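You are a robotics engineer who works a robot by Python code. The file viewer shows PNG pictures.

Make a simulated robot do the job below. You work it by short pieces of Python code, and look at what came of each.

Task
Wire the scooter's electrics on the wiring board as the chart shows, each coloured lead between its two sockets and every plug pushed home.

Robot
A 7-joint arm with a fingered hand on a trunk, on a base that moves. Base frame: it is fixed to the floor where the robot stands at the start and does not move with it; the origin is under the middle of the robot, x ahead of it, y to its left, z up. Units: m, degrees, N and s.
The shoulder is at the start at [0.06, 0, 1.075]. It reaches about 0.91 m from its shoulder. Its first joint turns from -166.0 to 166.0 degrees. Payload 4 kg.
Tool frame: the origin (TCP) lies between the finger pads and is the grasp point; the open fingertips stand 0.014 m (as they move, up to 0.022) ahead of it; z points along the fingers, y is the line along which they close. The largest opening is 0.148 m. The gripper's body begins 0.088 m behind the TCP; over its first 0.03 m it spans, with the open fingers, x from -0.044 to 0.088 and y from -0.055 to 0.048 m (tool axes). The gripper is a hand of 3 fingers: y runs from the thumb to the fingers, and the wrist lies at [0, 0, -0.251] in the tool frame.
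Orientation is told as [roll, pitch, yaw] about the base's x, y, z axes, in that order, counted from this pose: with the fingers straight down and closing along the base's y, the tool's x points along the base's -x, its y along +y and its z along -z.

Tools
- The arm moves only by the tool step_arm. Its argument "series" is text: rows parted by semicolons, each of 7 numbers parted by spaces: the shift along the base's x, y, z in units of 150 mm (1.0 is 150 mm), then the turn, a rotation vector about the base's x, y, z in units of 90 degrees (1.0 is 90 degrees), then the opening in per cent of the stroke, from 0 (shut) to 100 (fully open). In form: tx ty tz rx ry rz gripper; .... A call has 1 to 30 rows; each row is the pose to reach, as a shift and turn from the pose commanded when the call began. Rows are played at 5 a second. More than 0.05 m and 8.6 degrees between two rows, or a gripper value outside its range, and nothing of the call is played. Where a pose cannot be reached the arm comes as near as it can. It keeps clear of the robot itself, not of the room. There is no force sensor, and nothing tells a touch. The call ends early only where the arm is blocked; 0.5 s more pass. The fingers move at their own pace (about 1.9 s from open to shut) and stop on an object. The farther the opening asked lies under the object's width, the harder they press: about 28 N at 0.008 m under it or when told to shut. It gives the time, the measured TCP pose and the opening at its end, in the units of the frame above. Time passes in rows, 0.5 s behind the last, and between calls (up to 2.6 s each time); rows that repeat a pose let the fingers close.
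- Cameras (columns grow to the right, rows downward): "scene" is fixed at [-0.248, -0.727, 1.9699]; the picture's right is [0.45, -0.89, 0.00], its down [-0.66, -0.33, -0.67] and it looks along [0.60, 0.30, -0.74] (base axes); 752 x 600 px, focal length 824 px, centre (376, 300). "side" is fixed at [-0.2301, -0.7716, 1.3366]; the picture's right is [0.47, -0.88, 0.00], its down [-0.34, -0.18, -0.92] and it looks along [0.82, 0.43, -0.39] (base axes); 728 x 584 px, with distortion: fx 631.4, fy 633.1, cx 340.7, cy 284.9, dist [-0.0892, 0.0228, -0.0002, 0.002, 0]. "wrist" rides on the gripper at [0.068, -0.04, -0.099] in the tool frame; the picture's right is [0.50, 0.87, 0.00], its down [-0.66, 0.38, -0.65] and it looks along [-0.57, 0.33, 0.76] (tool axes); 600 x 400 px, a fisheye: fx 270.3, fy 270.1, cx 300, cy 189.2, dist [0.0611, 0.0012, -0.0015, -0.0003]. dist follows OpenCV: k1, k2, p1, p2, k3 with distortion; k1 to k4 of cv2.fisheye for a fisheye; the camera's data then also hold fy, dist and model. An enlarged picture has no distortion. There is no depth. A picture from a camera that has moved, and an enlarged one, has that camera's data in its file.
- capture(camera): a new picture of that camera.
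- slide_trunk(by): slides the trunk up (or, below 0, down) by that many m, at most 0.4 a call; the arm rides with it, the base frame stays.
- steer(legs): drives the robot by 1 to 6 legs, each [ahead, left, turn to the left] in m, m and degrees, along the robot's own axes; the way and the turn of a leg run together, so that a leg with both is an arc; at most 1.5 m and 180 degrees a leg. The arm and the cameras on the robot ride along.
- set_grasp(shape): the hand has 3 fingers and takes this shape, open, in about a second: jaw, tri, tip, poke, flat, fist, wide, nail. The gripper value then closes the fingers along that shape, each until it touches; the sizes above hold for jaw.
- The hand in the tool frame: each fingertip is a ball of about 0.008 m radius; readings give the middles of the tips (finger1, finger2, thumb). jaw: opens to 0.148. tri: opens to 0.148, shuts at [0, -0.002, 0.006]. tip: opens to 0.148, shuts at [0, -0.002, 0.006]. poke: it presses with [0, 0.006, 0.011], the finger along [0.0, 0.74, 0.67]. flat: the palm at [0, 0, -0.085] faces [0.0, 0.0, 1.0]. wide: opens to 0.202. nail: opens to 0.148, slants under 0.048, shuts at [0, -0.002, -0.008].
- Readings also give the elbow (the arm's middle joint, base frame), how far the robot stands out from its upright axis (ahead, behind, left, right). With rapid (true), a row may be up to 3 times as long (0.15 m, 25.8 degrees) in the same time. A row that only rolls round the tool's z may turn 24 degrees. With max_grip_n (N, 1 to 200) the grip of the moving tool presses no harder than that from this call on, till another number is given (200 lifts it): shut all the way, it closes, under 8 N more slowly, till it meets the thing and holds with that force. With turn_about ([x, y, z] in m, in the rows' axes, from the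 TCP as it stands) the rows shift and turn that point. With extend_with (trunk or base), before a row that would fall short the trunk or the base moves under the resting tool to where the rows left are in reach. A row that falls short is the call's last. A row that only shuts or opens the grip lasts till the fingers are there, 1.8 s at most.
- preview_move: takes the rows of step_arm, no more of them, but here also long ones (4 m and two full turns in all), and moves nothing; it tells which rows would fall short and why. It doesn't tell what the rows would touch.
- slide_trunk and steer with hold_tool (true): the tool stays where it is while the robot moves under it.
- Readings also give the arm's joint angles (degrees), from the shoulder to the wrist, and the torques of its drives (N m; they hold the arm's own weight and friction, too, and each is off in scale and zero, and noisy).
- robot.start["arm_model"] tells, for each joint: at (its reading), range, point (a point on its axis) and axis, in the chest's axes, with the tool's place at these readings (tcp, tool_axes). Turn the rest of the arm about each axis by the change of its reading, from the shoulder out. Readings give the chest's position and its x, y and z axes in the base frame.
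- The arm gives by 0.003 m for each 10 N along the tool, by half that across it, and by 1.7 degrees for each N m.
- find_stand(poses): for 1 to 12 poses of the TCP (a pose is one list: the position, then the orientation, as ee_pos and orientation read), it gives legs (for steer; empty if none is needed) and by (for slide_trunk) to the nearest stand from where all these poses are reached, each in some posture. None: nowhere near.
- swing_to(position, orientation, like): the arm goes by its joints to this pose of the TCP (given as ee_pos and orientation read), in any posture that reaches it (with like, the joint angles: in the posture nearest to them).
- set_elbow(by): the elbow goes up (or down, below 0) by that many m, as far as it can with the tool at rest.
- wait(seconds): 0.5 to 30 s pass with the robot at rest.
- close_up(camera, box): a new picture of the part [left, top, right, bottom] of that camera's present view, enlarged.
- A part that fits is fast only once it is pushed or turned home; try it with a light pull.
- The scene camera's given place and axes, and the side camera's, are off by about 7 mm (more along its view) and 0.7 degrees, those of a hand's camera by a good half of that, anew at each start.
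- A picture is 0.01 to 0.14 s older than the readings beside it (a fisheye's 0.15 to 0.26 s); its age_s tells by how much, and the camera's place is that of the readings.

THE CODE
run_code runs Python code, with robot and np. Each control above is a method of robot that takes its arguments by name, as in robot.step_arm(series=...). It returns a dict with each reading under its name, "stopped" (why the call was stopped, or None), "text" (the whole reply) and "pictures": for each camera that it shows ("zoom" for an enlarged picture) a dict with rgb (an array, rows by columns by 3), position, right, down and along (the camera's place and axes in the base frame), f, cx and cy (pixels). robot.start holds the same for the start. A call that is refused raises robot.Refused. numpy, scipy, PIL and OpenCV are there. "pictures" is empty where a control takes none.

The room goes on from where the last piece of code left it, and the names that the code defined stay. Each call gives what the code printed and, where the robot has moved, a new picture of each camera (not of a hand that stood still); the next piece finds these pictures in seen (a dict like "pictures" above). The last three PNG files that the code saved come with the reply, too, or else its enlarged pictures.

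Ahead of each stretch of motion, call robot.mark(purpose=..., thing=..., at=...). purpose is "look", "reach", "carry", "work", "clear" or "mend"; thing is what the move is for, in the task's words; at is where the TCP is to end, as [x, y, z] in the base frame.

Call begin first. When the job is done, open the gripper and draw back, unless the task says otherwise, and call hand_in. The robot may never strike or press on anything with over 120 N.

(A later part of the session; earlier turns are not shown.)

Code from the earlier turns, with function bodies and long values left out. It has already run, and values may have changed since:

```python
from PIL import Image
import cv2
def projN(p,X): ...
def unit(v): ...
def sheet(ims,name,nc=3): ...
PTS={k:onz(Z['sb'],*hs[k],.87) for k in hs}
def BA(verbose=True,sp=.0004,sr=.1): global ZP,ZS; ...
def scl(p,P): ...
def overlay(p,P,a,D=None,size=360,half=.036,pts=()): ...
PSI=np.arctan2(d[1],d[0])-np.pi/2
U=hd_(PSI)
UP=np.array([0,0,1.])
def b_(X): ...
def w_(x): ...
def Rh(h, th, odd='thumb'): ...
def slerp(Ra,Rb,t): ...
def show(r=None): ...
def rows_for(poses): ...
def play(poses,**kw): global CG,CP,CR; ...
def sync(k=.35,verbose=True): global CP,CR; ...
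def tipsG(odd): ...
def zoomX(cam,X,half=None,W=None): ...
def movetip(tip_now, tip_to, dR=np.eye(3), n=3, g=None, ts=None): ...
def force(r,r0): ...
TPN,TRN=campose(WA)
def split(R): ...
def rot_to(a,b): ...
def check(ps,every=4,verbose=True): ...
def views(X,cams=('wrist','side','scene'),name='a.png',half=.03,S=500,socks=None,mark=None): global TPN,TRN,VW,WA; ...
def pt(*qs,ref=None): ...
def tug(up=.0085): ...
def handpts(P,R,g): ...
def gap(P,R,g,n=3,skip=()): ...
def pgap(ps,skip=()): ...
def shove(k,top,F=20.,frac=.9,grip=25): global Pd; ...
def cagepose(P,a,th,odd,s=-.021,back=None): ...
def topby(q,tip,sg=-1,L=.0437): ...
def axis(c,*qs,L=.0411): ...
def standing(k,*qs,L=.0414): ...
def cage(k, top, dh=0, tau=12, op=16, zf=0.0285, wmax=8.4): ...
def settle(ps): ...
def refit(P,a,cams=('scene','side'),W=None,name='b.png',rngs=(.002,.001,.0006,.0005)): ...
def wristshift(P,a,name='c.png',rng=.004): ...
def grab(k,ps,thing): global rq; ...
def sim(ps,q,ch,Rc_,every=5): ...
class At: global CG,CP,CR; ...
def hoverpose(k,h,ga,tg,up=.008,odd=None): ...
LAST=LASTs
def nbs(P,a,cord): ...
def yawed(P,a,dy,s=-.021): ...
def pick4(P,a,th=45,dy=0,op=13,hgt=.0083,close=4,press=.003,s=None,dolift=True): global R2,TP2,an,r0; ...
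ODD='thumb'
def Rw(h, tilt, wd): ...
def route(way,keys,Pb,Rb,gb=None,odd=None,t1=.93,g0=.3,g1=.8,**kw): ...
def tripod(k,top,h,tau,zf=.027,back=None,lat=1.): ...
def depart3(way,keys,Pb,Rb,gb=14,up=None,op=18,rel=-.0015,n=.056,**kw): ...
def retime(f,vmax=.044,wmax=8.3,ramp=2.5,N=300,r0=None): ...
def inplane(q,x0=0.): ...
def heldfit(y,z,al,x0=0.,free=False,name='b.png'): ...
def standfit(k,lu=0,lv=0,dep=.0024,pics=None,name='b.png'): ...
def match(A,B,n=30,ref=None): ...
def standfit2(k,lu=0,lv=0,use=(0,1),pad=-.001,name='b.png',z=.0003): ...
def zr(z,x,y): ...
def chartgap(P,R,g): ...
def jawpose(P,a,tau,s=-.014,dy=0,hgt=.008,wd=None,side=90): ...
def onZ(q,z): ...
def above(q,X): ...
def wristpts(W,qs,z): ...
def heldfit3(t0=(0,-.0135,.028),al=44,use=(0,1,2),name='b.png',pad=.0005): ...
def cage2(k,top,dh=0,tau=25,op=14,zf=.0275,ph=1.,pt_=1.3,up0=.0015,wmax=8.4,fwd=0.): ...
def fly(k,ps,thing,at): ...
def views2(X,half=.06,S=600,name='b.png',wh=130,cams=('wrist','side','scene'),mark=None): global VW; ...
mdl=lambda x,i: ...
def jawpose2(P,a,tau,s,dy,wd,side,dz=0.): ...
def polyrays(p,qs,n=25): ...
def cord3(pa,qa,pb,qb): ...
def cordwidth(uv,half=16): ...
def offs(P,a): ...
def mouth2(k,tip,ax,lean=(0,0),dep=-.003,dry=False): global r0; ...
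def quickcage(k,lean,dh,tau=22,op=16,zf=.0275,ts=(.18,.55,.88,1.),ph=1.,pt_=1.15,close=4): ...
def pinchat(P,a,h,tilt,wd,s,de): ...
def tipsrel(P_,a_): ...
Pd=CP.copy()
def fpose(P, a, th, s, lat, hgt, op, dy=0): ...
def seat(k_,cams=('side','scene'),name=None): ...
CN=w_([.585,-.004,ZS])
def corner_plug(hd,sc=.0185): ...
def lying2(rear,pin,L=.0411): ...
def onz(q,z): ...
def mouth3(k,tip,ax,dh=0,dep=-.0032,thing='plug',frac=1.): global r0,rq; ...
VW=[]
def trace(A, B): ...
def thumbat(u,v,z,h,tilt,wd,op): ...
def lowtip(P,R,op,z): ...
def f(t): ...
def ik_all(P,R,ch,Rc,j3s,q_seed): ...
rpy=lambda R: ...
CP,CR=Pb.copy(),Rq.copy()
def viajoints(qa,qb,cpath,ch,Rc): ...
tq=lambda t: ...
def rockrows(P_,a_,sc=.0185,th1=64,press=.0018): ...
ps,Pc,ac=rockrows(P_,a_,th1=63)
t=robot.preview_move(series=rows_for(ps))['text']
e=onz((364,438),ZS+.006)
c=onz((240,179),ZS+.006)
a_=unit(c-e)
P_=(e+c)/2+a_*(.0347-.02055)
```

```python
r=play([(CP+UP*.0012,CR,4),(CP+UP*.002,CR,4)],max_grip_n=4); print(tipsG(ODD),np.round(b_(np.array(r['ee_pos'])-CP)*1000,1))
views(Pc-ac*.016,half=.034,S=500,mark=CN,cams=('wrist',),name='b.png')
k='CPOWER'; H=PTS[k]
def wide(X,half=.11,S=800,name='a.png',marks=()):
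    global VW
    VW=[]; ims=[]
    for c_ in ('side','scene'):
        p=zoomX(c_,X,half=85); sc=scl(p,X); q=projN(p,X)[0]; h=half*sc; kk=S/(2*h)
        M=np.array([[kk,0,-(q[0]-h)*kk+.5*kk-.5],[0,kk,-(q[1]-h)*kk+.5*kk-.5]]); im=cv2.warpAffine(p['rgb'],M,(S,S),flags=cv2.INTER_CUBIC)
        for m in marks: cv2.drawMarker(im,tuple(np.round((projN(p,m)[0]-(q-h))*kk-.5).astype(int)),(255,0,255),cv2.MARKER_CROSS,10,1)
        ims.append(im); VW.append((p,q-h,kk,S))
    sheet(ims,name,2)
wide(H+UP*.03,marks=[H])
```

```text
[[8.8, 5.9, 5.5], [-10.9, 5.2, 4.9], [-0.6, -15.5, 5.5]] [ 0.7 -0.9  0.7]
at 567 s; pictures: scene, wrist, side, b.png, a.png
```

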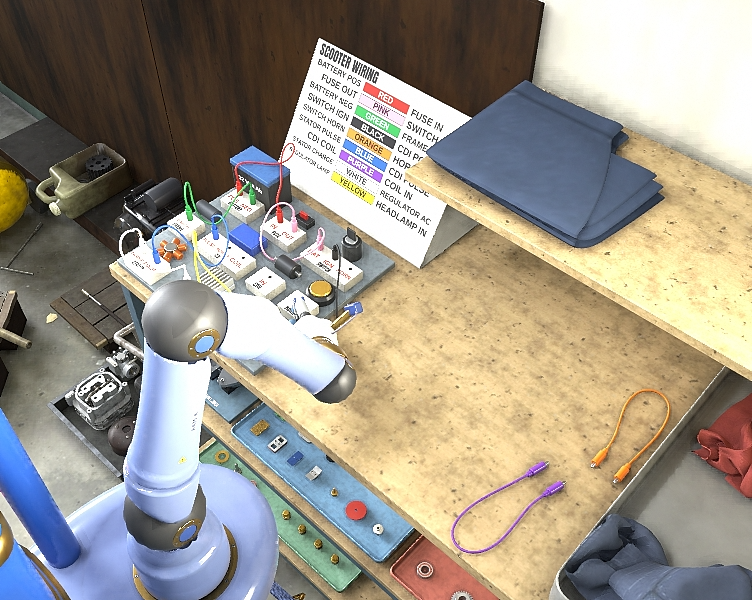

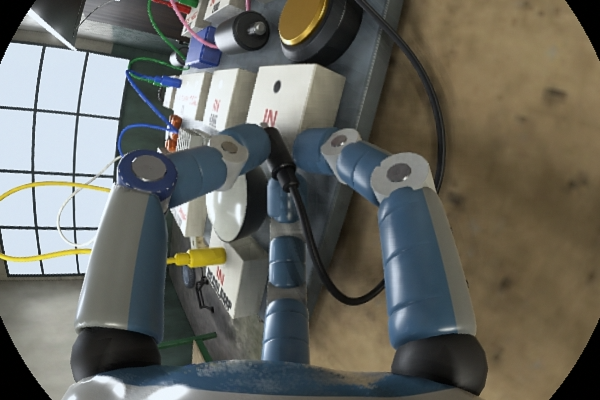

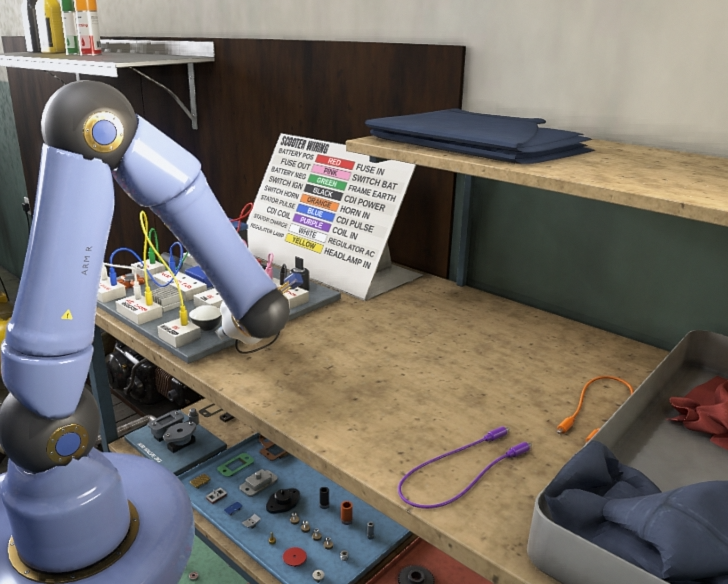

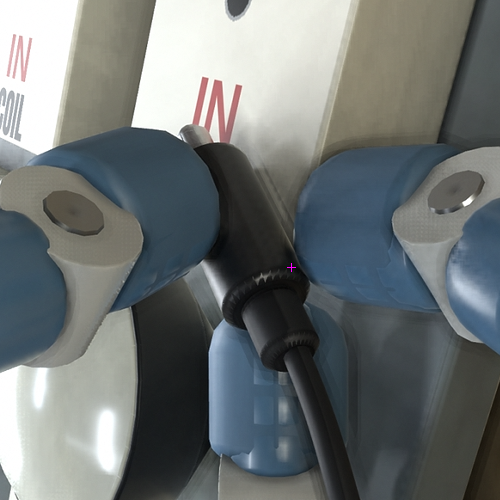

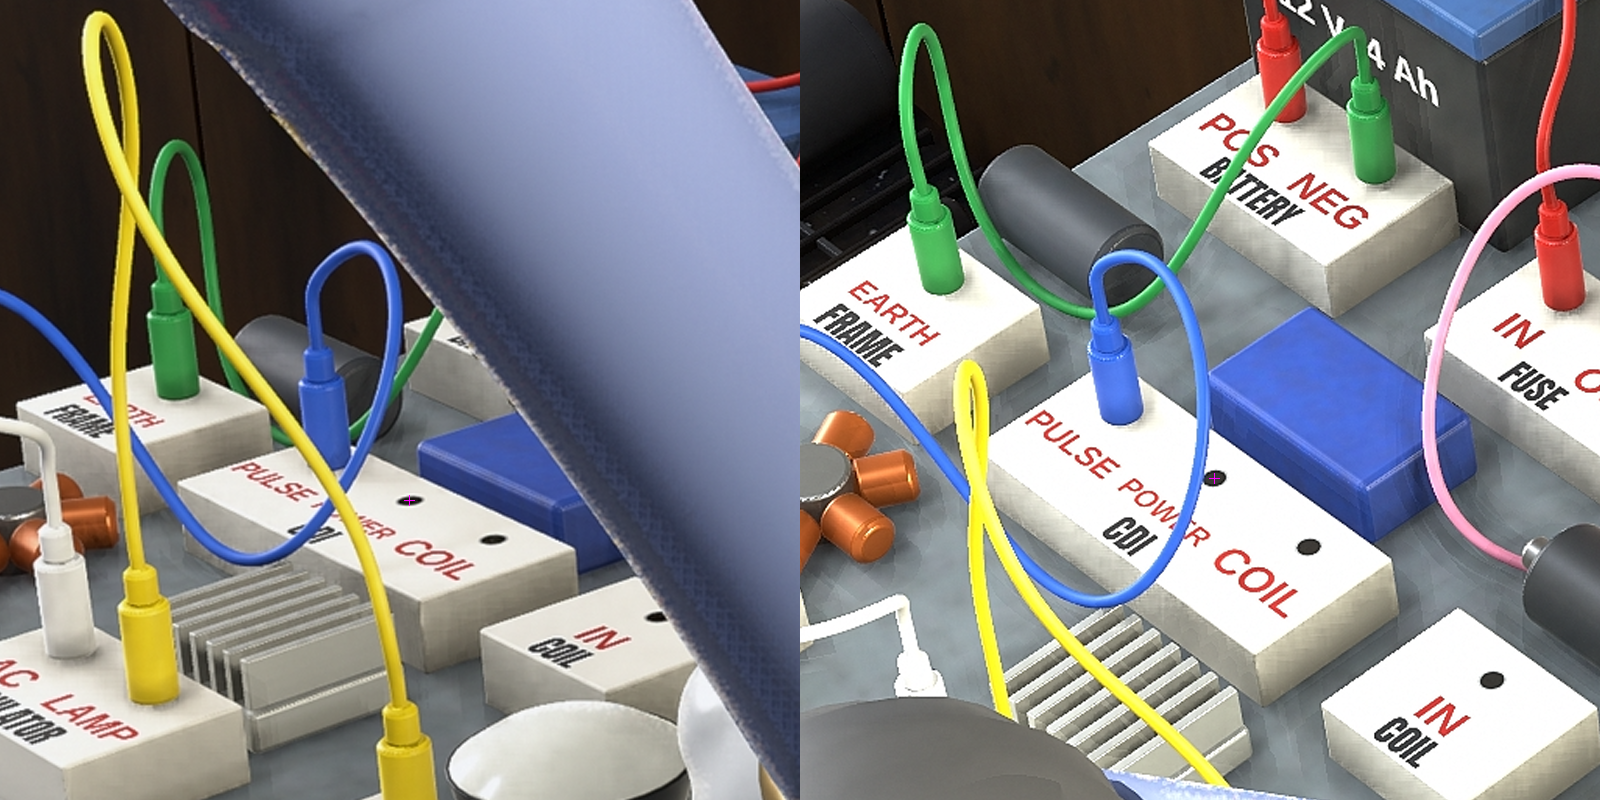

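```python
BL=trace([(313,295),(335,255),(365,246),(391,280),(391,350),(370,430),(338,500),(290,548),(250,559),(200,530),(150,462)],[(1097,285),(1108,262),(1140,258),(1180,295),(1202,370),(1200,460),(1180,535),(1140,590),(1095,602),(1040,570),(990,515)])
print('yellow'); pt((100,17),(968,366)); pt((135,205),(982,500))
```

```text
[0.621 0.266 0.908] 0.0 0.01
[0.622 0.255 0.923] 0.1 0.06
[0.623 0.24  0.929] 0.0 0.12
[0.601 0.193 0.936] 0.0 0.3
[0.601 0.196 0.916] 0.0 0.39
[0.588 0.189 0.898] 0.0 0.53
[0.578 0.191 0.881] 0.0 0.64
[0.568 0.202 0.867] 0.0 0.73
[0.564 0.216 0.861] 0.0 0.8
[0.565 0.243 0.861] 0.0 0.92
[0.551 0.235 0.887] 2.2 1.0
yellow
point [ 498.3  137.2 1040.3] miss [1.1 1.1]
point [500.5 142.1 992.4] miss [2. 2.]
at 567 s; pictures: none, as the robot has not moved
```

```python
tg=np.array([-.001,-.008,.034])
for h in (140,150,160):
    P,R=hoverpose(k,h,12,tg); print(h,gap(P-UP*.017,R,8,n=3),gap(P-UP*.015,R,15,n=2))
Pb,Rb=hoverpose(k,152,12,tg,up=.009)
pre=[(CP+UP*z,CR,4) for z in (.003,.011)]
with At(*pre[-1]): ps=route([b_(CP+UP*.032),(.625,.015,.955),(.655,.11,.968),(.652,.195,.945),b_(Pb+UP*.012+U*.008)],[(.2,72,52,243),(.45,105,30,228),(.72,146,13,175)],Pb,Rb,r0=1.2)
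ps=settle(pre+ps); check(ps); pgap(ps); print([int(1000*((p[0]+p[1]@tg)[2]-ZS)) for p in ps])
YA=w_([.498,.137,1.04]); print('yellow',[int(1000*min((np.linalg.norm(handpts(*p)[0]-b_(YA-UP*d),axis=1)-handpts(*p)[1]).min() for d in (0,.04,.08))) for p in ps])
robot.mark(purpose='carry',thing='black plug to CDI POWER',at=Pb.tolist())
r=play(ps); print(tipsG(ODD))
W=sync(); views(H+UP*.024,half=.034,S=600,socks=[k,'CCOIL'],mark=H)
```

```text
140 [('bCDI', 9), ('cdi', 12), ('plugCPULSE', 13)] [('bCDI', 10), ('cdi', 13)]
150 [('bCDI', 9), ('cdi', 12), ('plugCPULSE', 18)] [('bCDI', 10), ('cdi', 13)]
160 [('bCDI', 9), ('cdi', 13), ('plugCPULSE', 14)] [('bCDI', 10), ('cdi', 14)]
   3 [ -1   2  -6 130  74  53  56] [ 0.592 -0.006  0.924] 0.192
   7 [-10   4   0 109  39  46  77] [0.638 0.035 0.964] 0.127
   11 [-21  12   5  92   7  53  87] [0.652 0.089 0.969] 0.155
   15 [-30  26   8  70 -11  72  79] [0.658 0.143 0.963] 0.218
   19 [-42  41   9  56 -18  82  79] [0.626 0.228 0.907] 0.309
   21 [-42  40   9  58 -18  80  79] [0.622 0.228 0.901] 0.31
rows 22 ik err 0.0001 shelf gap 0.127 joint margin 8 lowest [28, 36, 53, 85, 103, 113, 120, 124, 127, 129, 130, 130, 130, 130, 129, 127, 120, 104, 85, 69, 64, 64]
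least gap ('bHORN', -1) at row 0 of 22 [-1, 4, 19, 45, 61, 72, 79, 84, 89, 92, 90, 89, 89, 89, 88, 86, 80, 62, 31, 20, 20, 20]
[0, 8, 24, 53, 68, 77, 81, 83, 84, 84, 83, 81, 79, 77, 74, 71, 64, 48, 29, 14, 9, 8]
yellow [167, 166, 161, 155, 155, 150, 143, 135, 127, 118, 107, 97, 91, 86, 84, 85, 90, 97, 99, 94, 92, 91]
[[8.8, 5.9, 5.5], [-9.7, 6.1, 5.1], [0.5, -15.3, 4.3]]
err mm [ 0.  -0.   0.1] deg [ 0.1  -0.21 -0.15]
CPOWER 0.7 ok; CCOIL -;
at 572 s; pictures: scene, wrist, side, a.png
```

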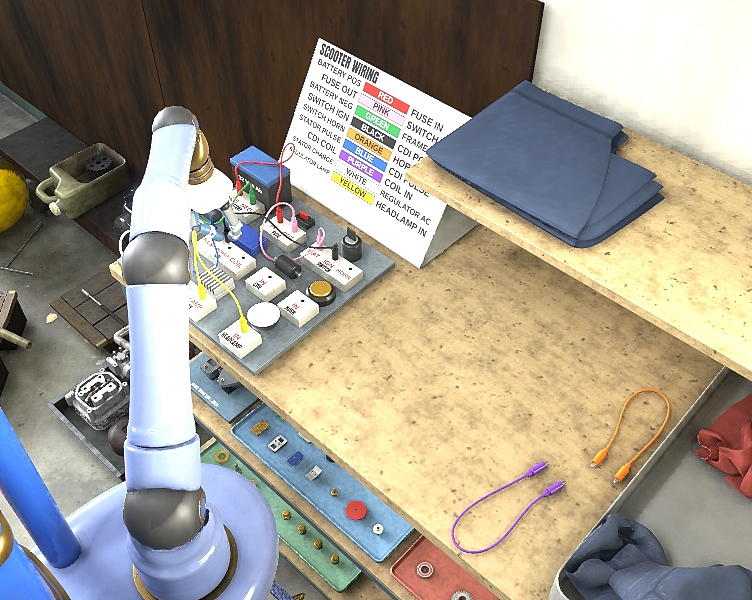

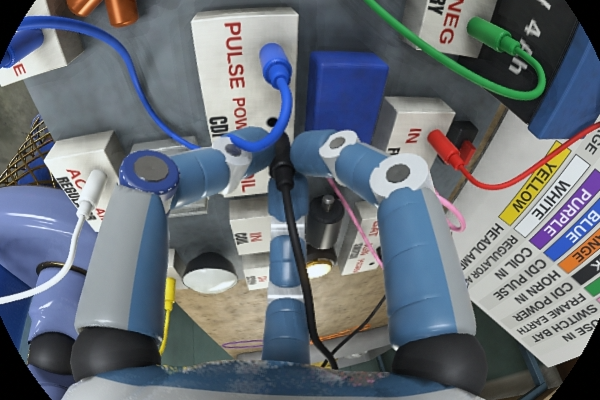

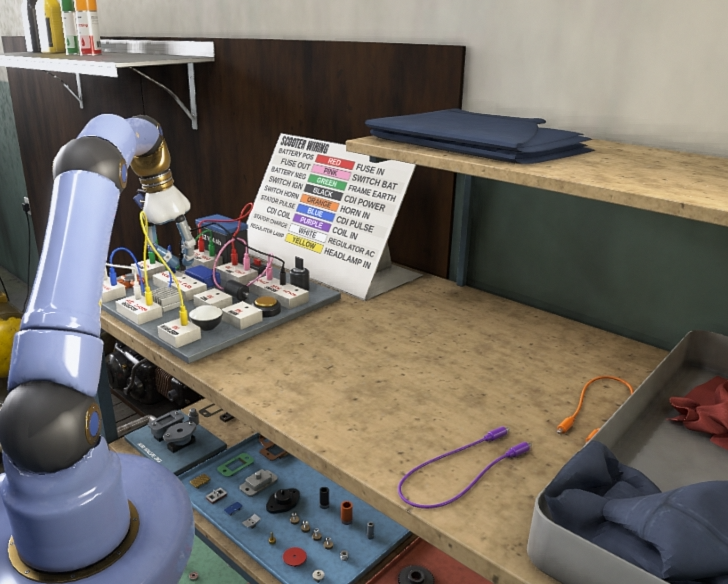

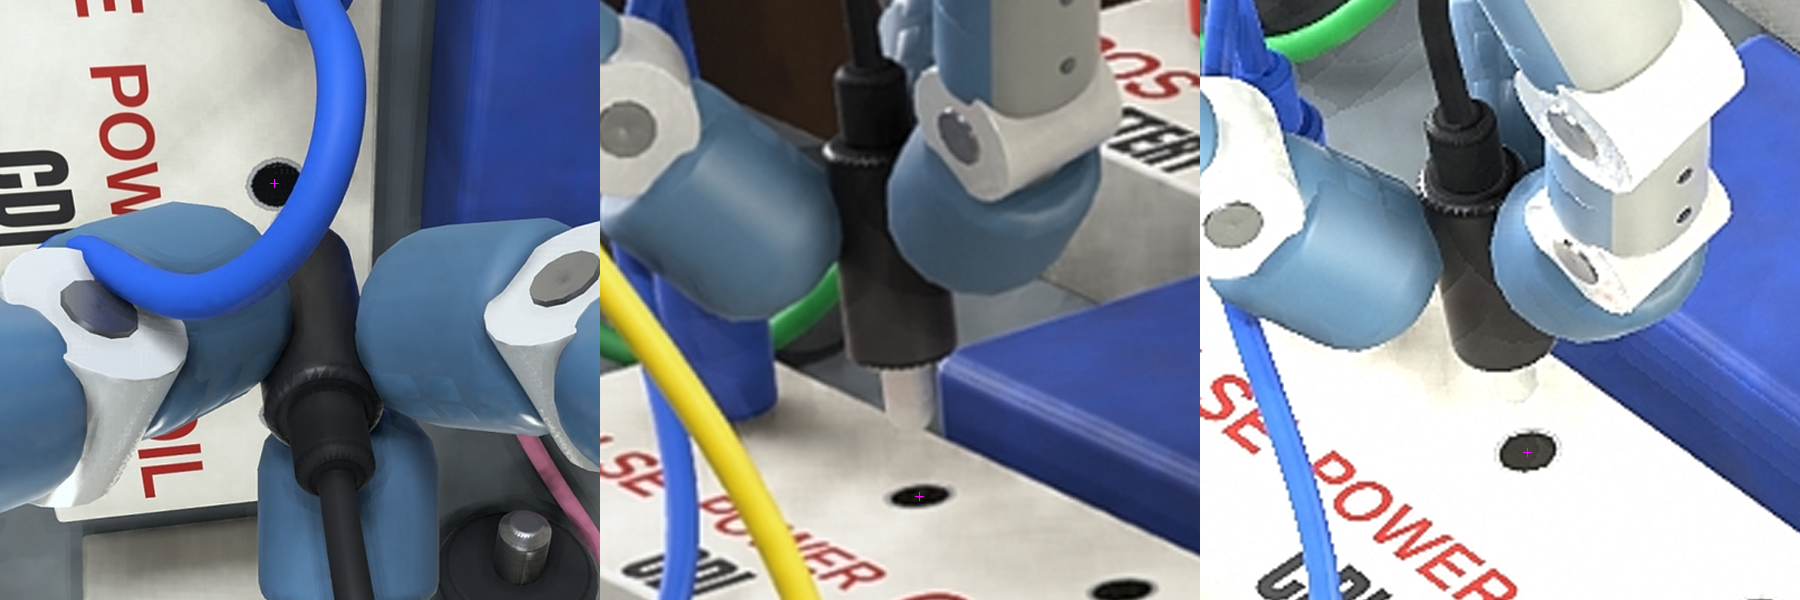

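```python
c=pt((911,408),(1515,383),ref=H)
tip,ax,top=axis(c,(337,470),(866,74),(1456,118))
P_,a_=tip-ax*.009,ax; tipsrel(P_,a_)
sheet([overlay(v[0],P_,a_,size=600,half=.034) for v in VW],'b.png',3)
P,R,g=movetip(tip,H-UP*.009,rot_to(ax,-UP),ts=[1])[0]; print(gap(P,R,7,n=4),gap(P,R,14,n=3))
```

```text
point [ 0.5  0.7 10.4] miss [0. 0.]
lean [-1.4  0.4] res 0.8 tip [0.6 0.7 7.8]
tip in hand [-0.9 -8.4 34.8] alpha 10.6 beta 0.1 len 43.8
tips along/off [(22.4, 13.1), (22.9, 12.4), (19.7, 12.5)]
axis at tips [-1.  -3.   5.7] -20.6
[('bCDI', 11), ('cdi', 13), ('plugCPULSE', 19), ('board', 33)] [('bCDI', 10), ('cdi', 12), ('plugCPULSE', 20)]
at 572 s; pictures: b.png
```

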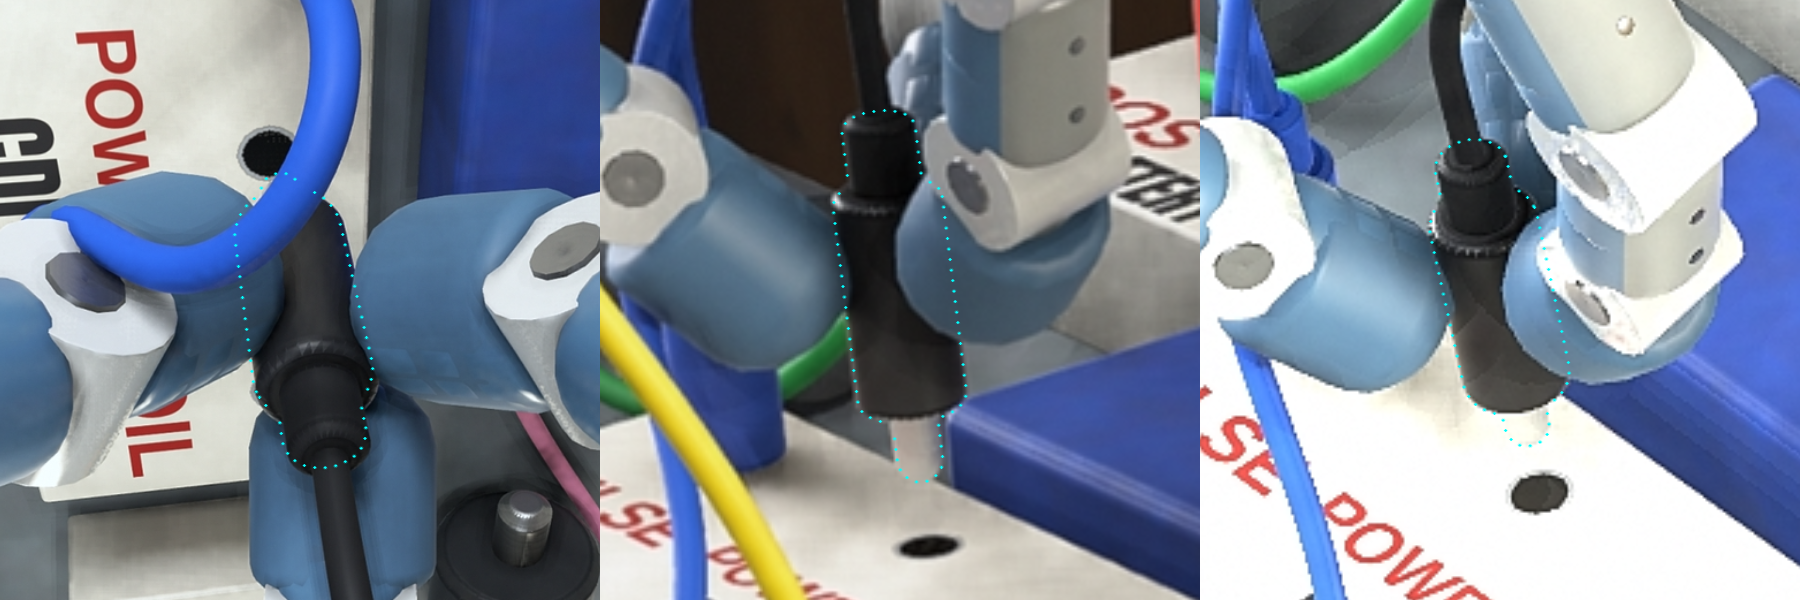

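```python
mouth3(k,tip,ax,0,thing='black plug into CDI POWER')
robot.mark(purpose='work',thing='push the black plug home in CDI POWER',at=(CP-UP*.007).tolist())
r=play([(CP.copy(),CR,0)],max_grip_n=25); print(tipsG(ODD),np.round(b_(np.array(r['ee_pos'])-CP)*1000,1))
views(H+UP*.02,half=.034,S=600,mark=H,name='b.png')
```

```text
rows 4 ik err 0.0 shelf gap 0.308 joint margin 35 lowest [62, 60, 58, 53]
F [-0.1  0.1  3.3] tips [[8.8, 5.9, 5.5], [-9.7, 6.1, 5.1], [0.5, -15.3, 4.3]] lag [-1.3 -0.3  0.3]
[[6.9, 5.0, 3.3], [-7.7, 5.8, 2.8], [-0.2, -12.6, 4.2]] [-2.1  0.1 -0.3]
at 574 s; pictures: scene, wrist, side, a.png, b.png
```

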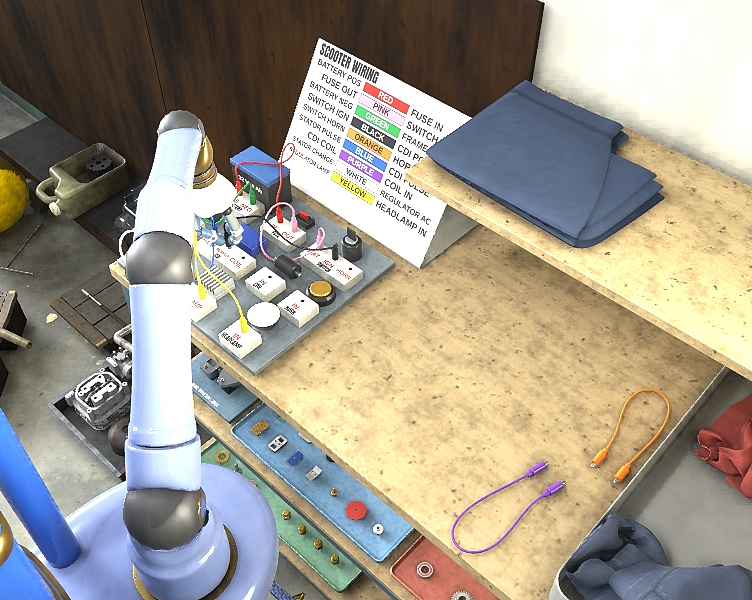

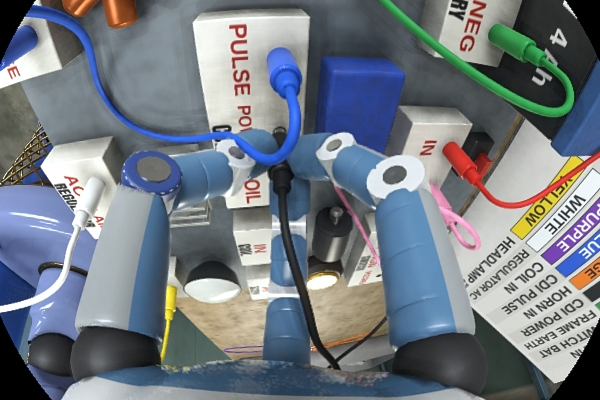

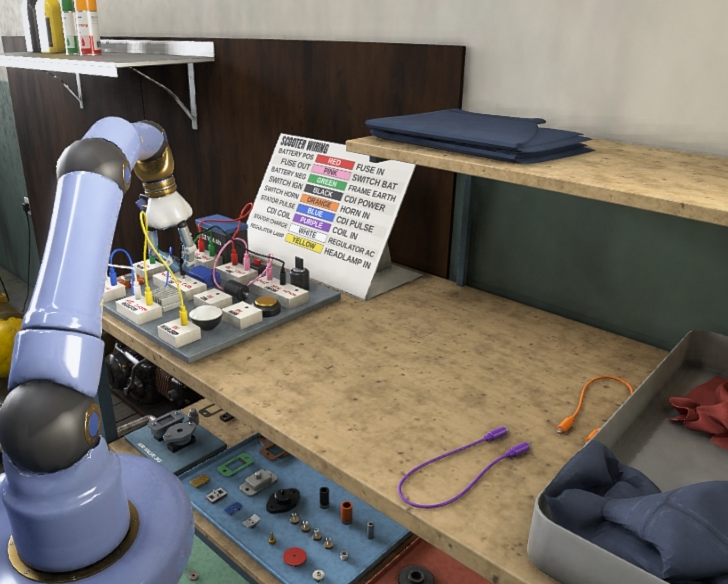

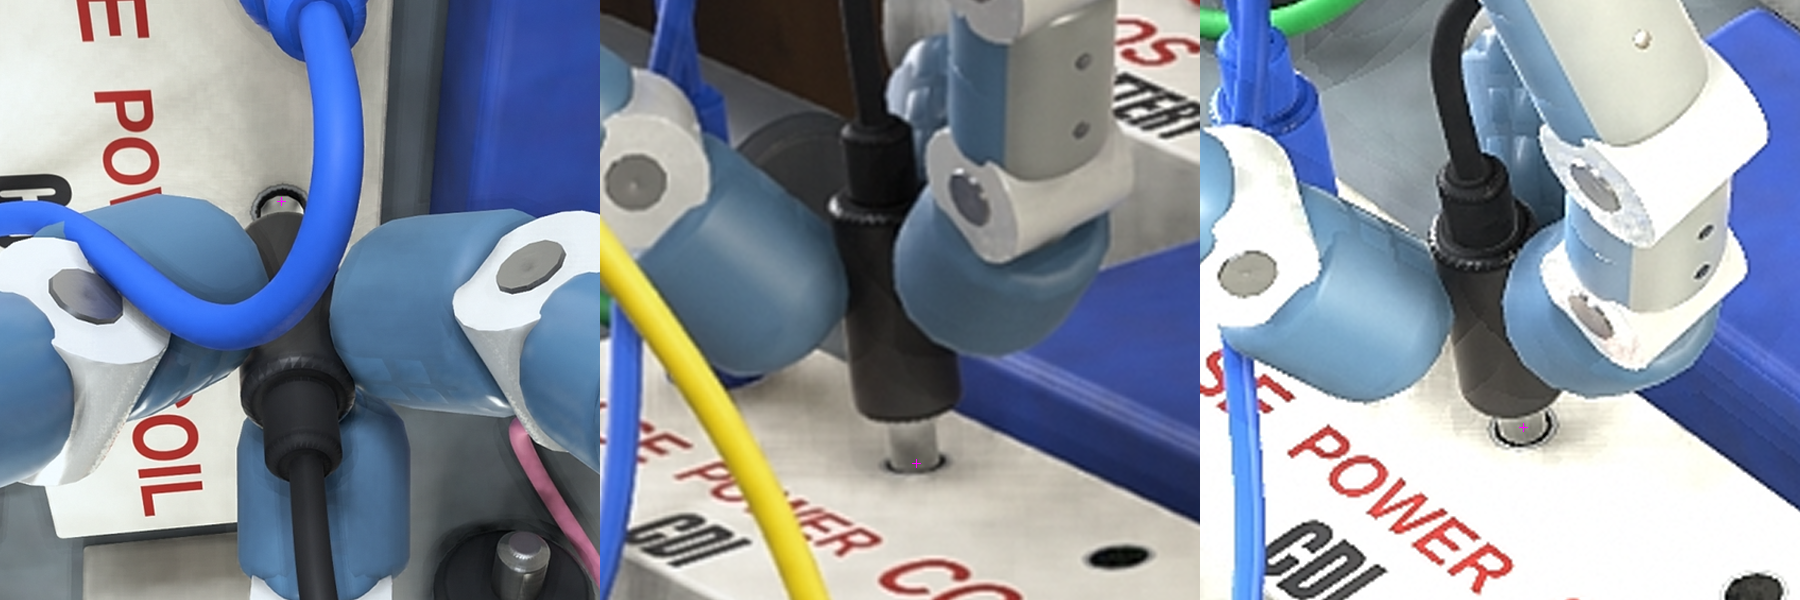

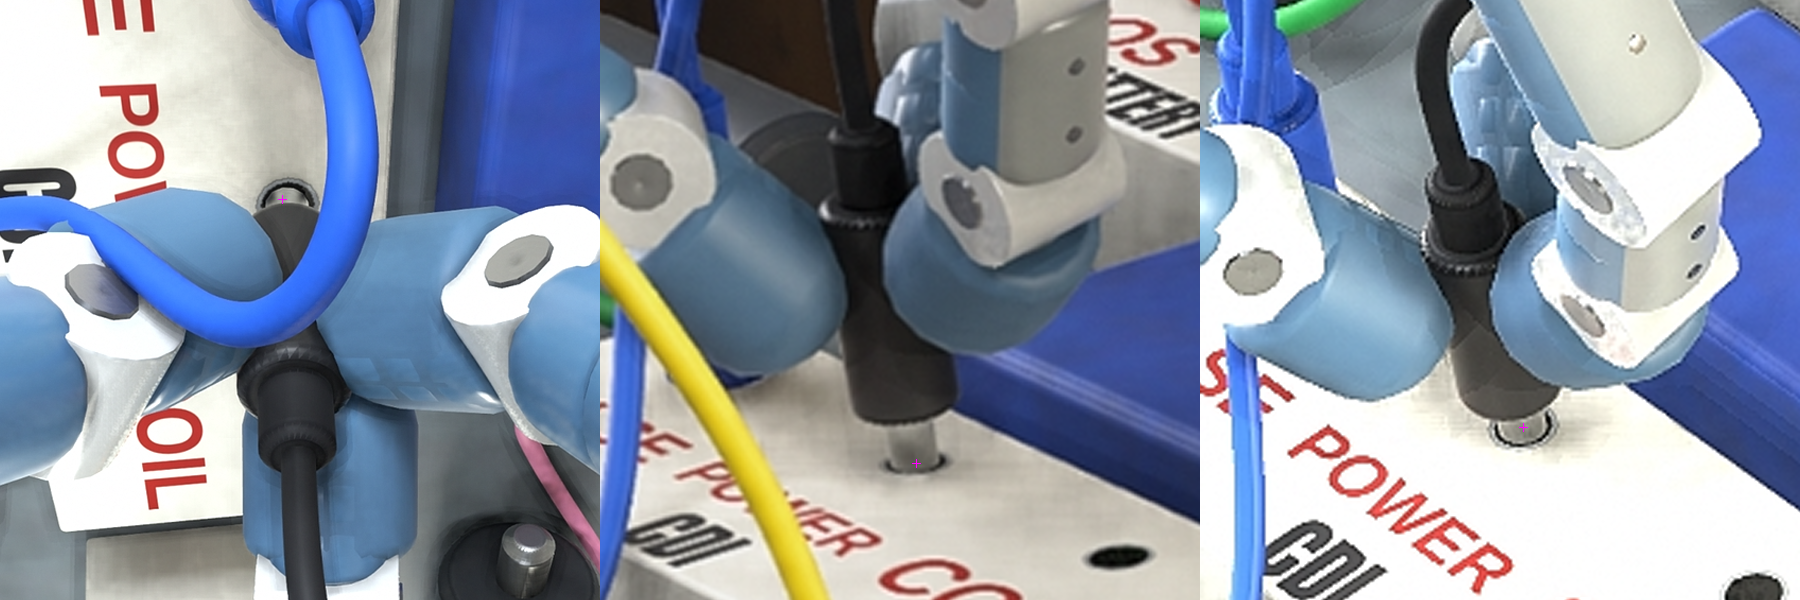

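```python
top=standing(k,(862,130),(1458,175))
r=shove(k,top,F=25,frac=.7)
lag=(np.array(r['ee_pos'])-CP)[2]; print(lag)
```

```text
top [-2.6 -0.1 41.3] lean [-3.7 -0.1] res 0.1
lean [-3.7 -0.1] depth 2.3
[('bCDI', 9), ('cdi', 10), ('plugCPULSE', 18)]
push F [-0.9  3.3 13.1] gone down 21.3 lag [-2.3  0.9  6.7] tips [[6.9, 4.9, 3.1], [-7.7, 5.8, 2.8], [0.4, -12.4, 4.5]]
0.0066547672975749705
at 575 s; pictures: scene, wrist, side, b.png
```

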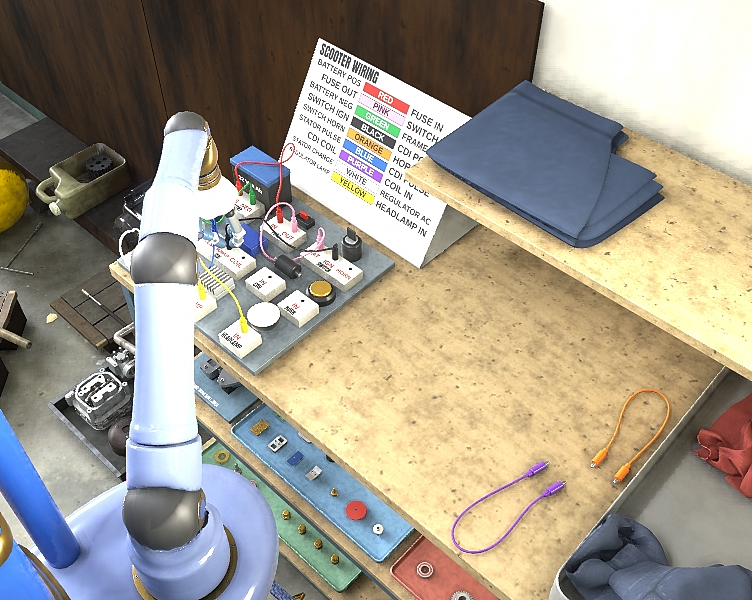

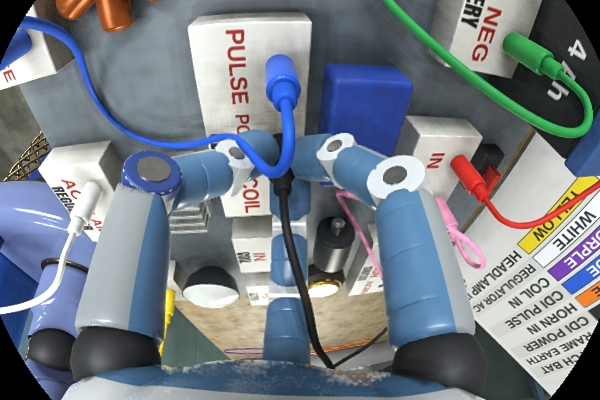

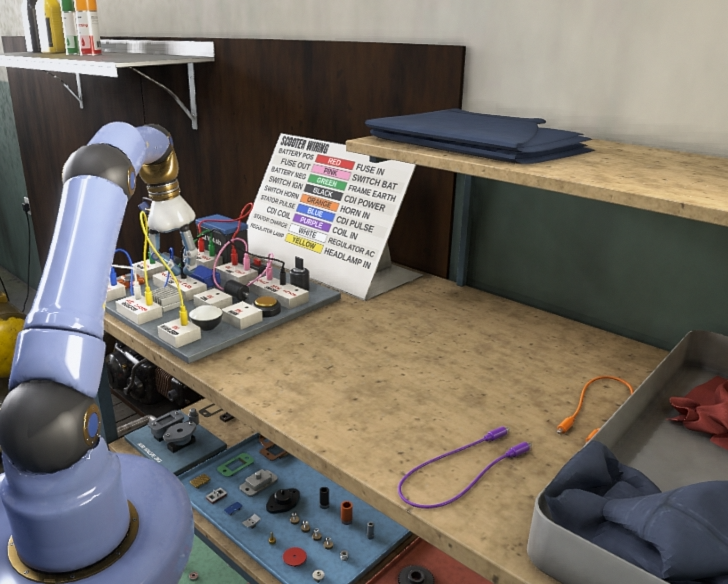

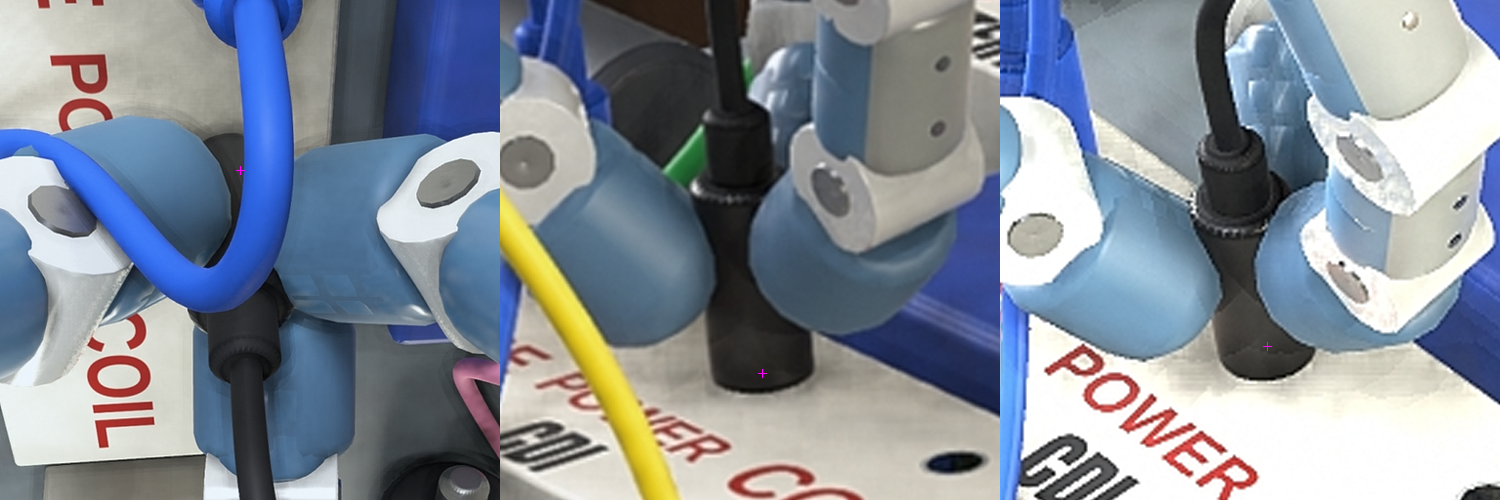

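```python
robot.mark(purpose='work',thing='light pull on the black plug in CDI POWER',at=(Pd+UP*.009).tolist())
tug(.0090)
views(H+UP*.016,half=.03,mark=H,name='b.png')
wide(w_([.67,.16,.91]),half=.12)
```

```text
pull F [-1.9  2.6 -4.8] rose 0.8 lag [-0.9  1.2 -1.5]
at 576 s; pictures: scene, wrist, side, b.png, a.png
```

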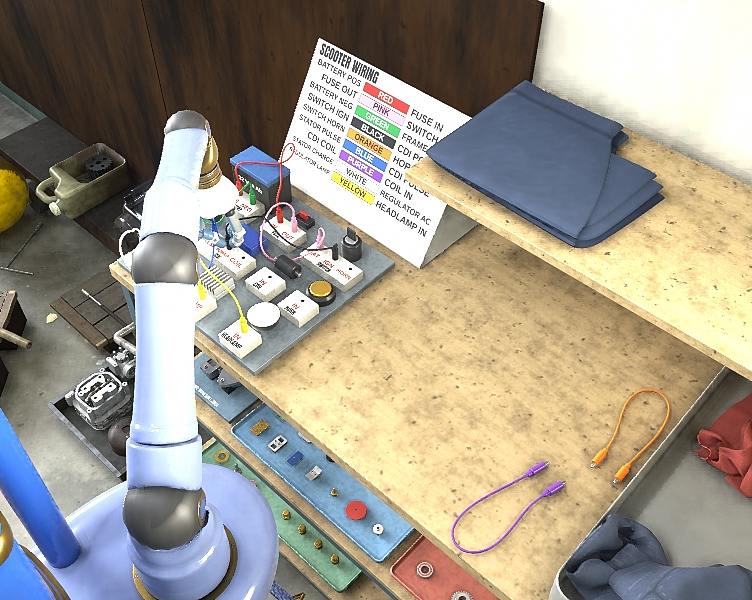

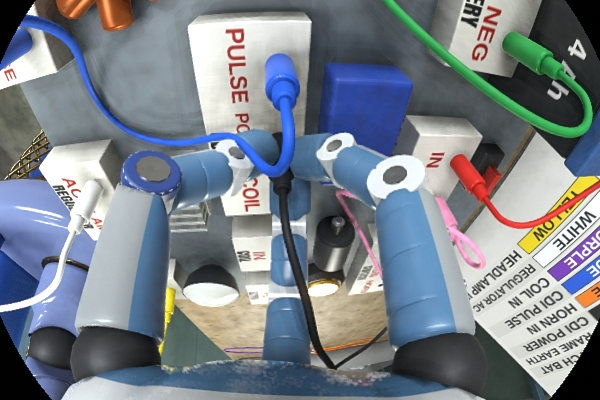

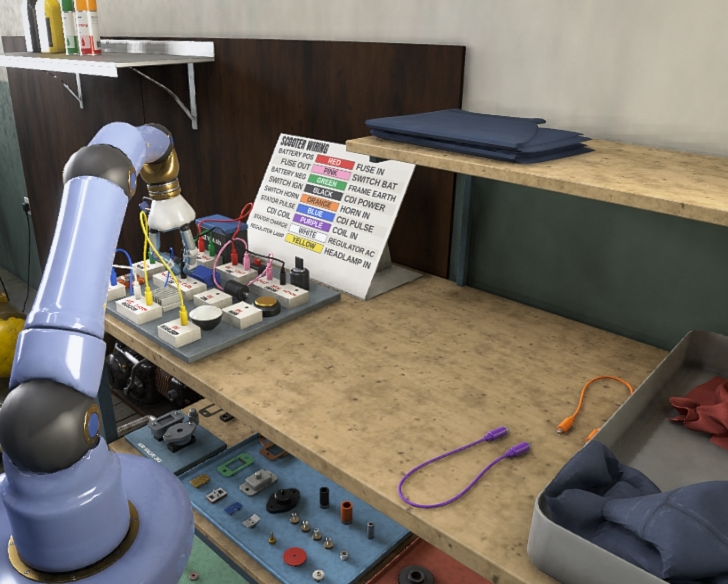

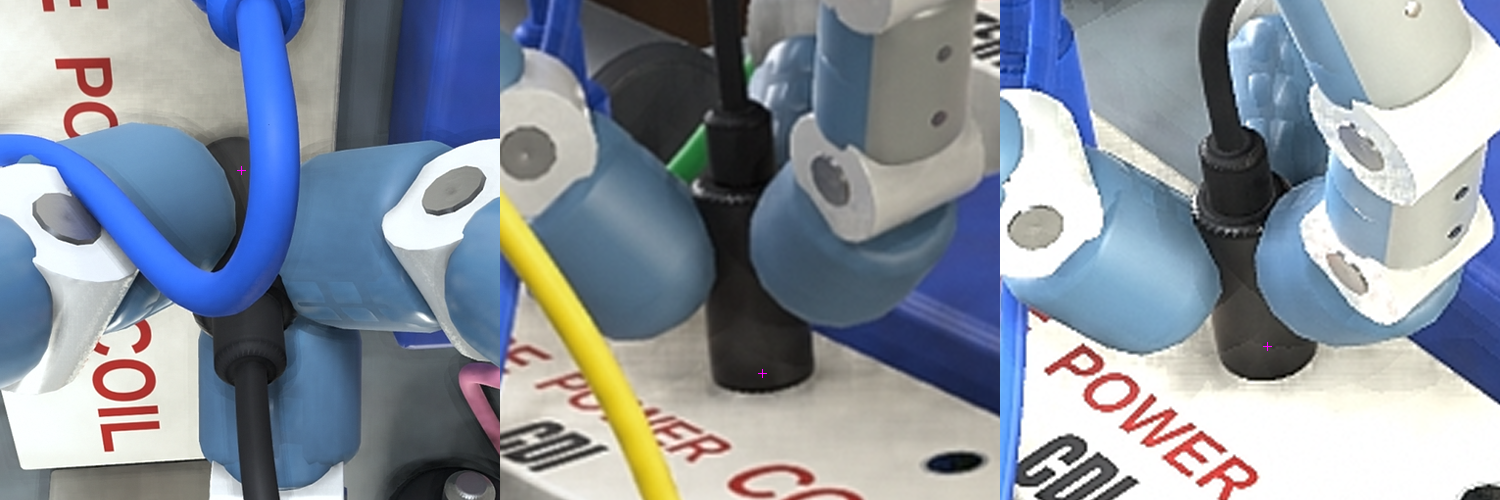

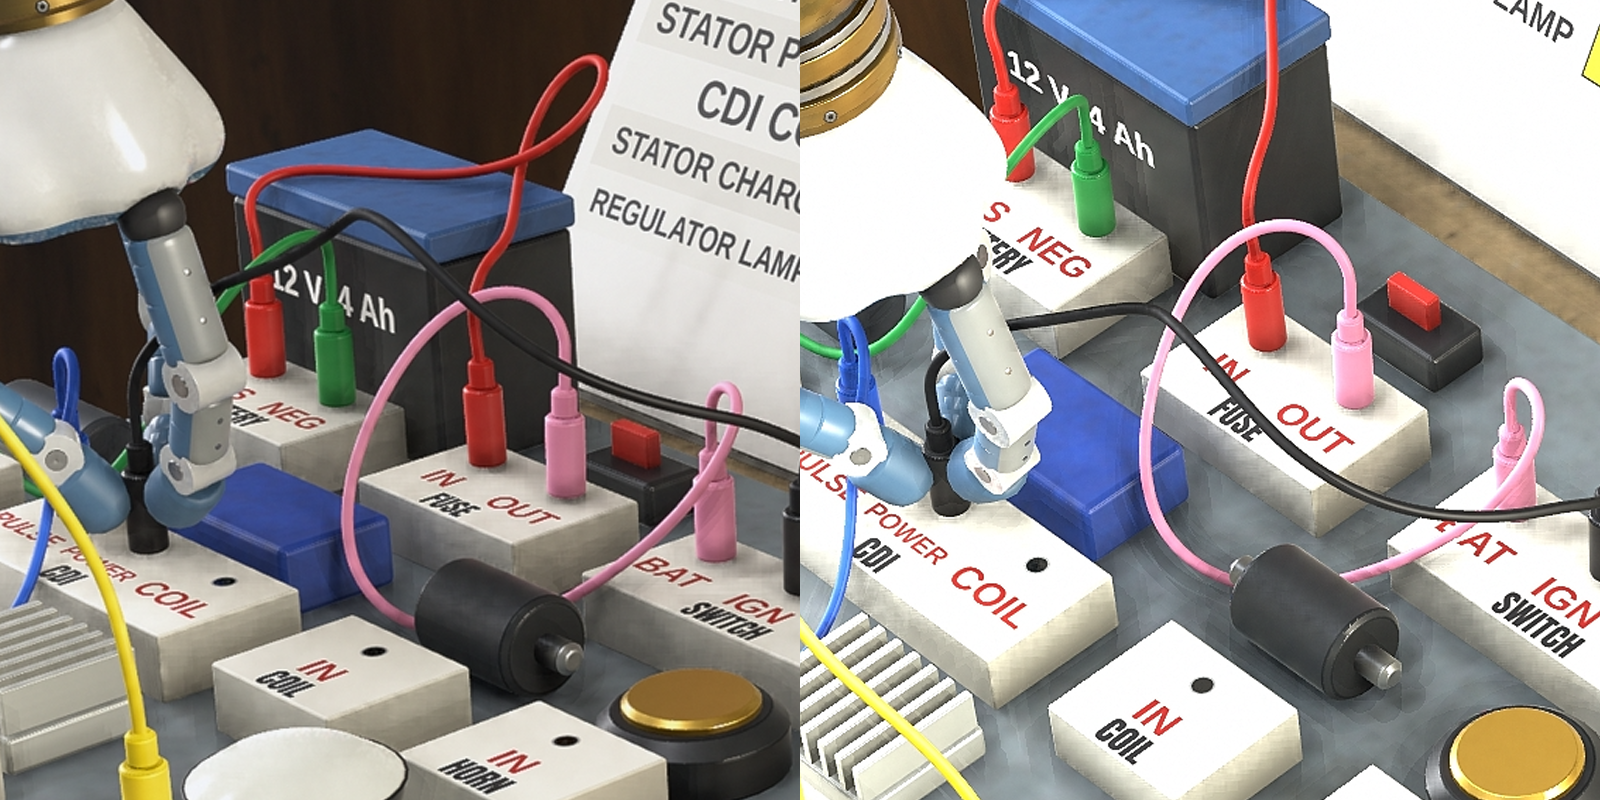

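```python
ims=[]
for kk_ in ('SIGN','SBAT','FOUT','FIN','BNEG','HEADIN'):
    try: ims+=seat(kk_)
    except Exception as e: print(kk_,e)
sheet(ims,'a.png',6)
ims=[]
for kk_ in ('SIGN','SBAT','FOUT','FIN','BNEG','BPOS'):
    p=zoomX('side',PTS[kk_]+UP*.004); sc=scl(p,PTS[kk_]); q=projN(p,PTS[kk_]+UP*.002)[0]; h=.010*sc; S=300; kk=S/(2*h)
    M=np.array([[kk,0,-(q[0]-h)*kk+.5*kk-.5],[0,kk,-(q[1]-h)*kk+.5*kk-.5]]); ims.append(cv2.warpAffine(p['rgb'],M,(S,S),flags=cv2.INTER_CUBIC))
sheet(ims,'b.png',6)
```

```text
SIGN lean [-1.  -2.7] front [ 0.01 -0.07  0.58] 0.04 185
SBAT lean [-0.3 -0.1] front [-0.   -0.05 -0.18] 0.17 180
FOUT lean [2.2 0.6] front [-0.02 -0.43  0.56] 0.15 197
FIN lean [0.5 2.3] front [-0.02 -0.03  0.11] 0.13 194
BNEG lean [0.5 0.2] front [ 0.01 -0.44 -0.19] 0.16 200
HEADIN lean [-0.8 -0.5] front [ 0.02 -0.02 -0.41] 0.03 188
at 576 s; pictures: a.png, b.png
```

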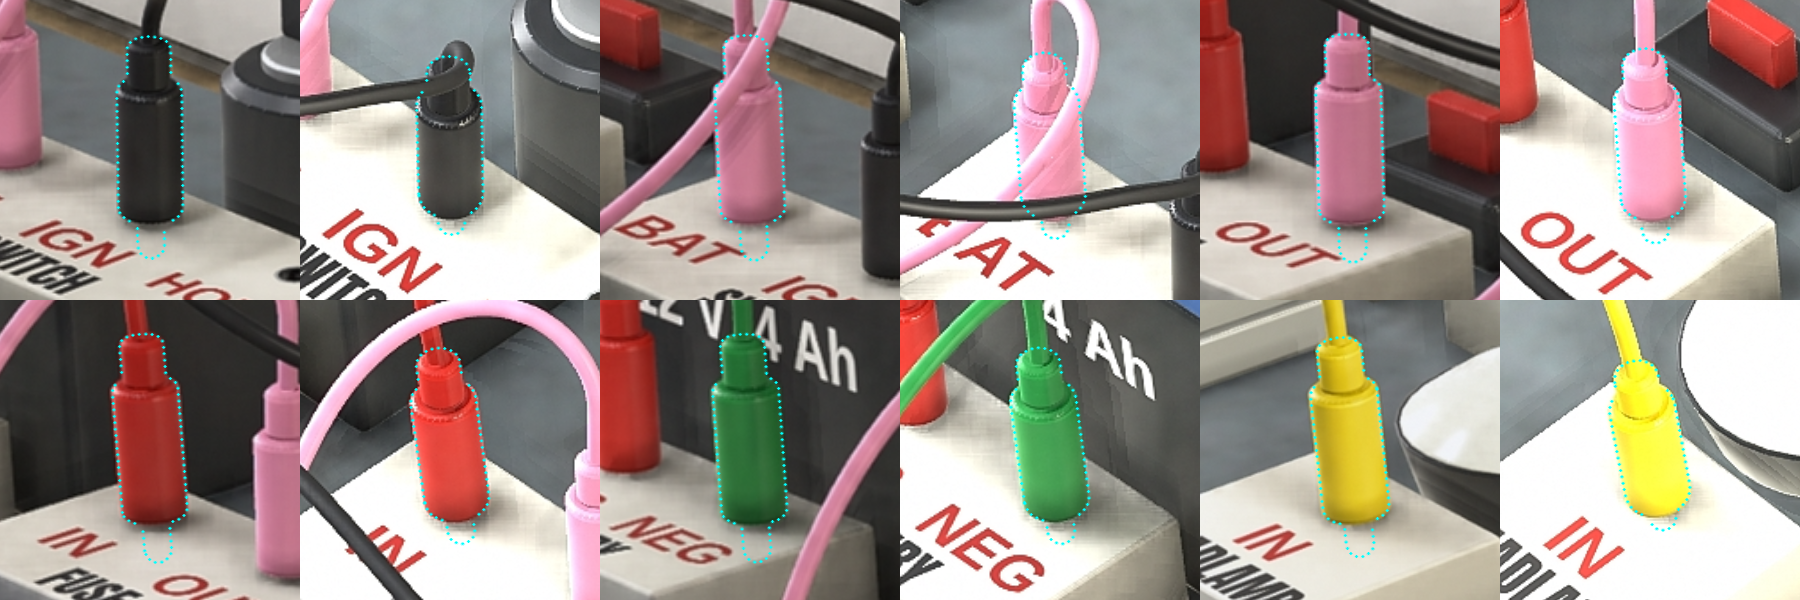

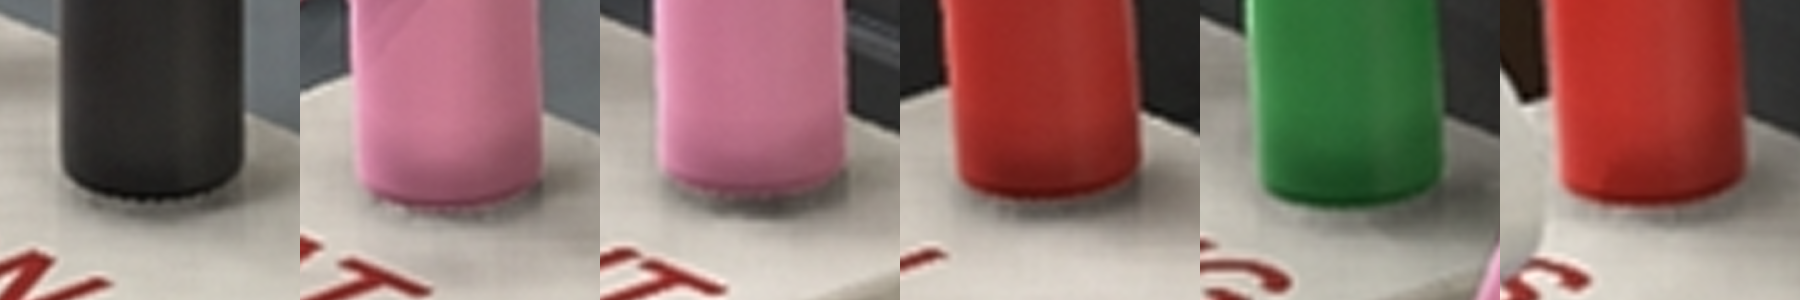

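```python
views(PTS['SIGN']+UP*.016,half=.03,S=600,mark=PTS['SIGN'],cams=('side','scene'))
```

```text
at 576 s; pictures: a.png
```

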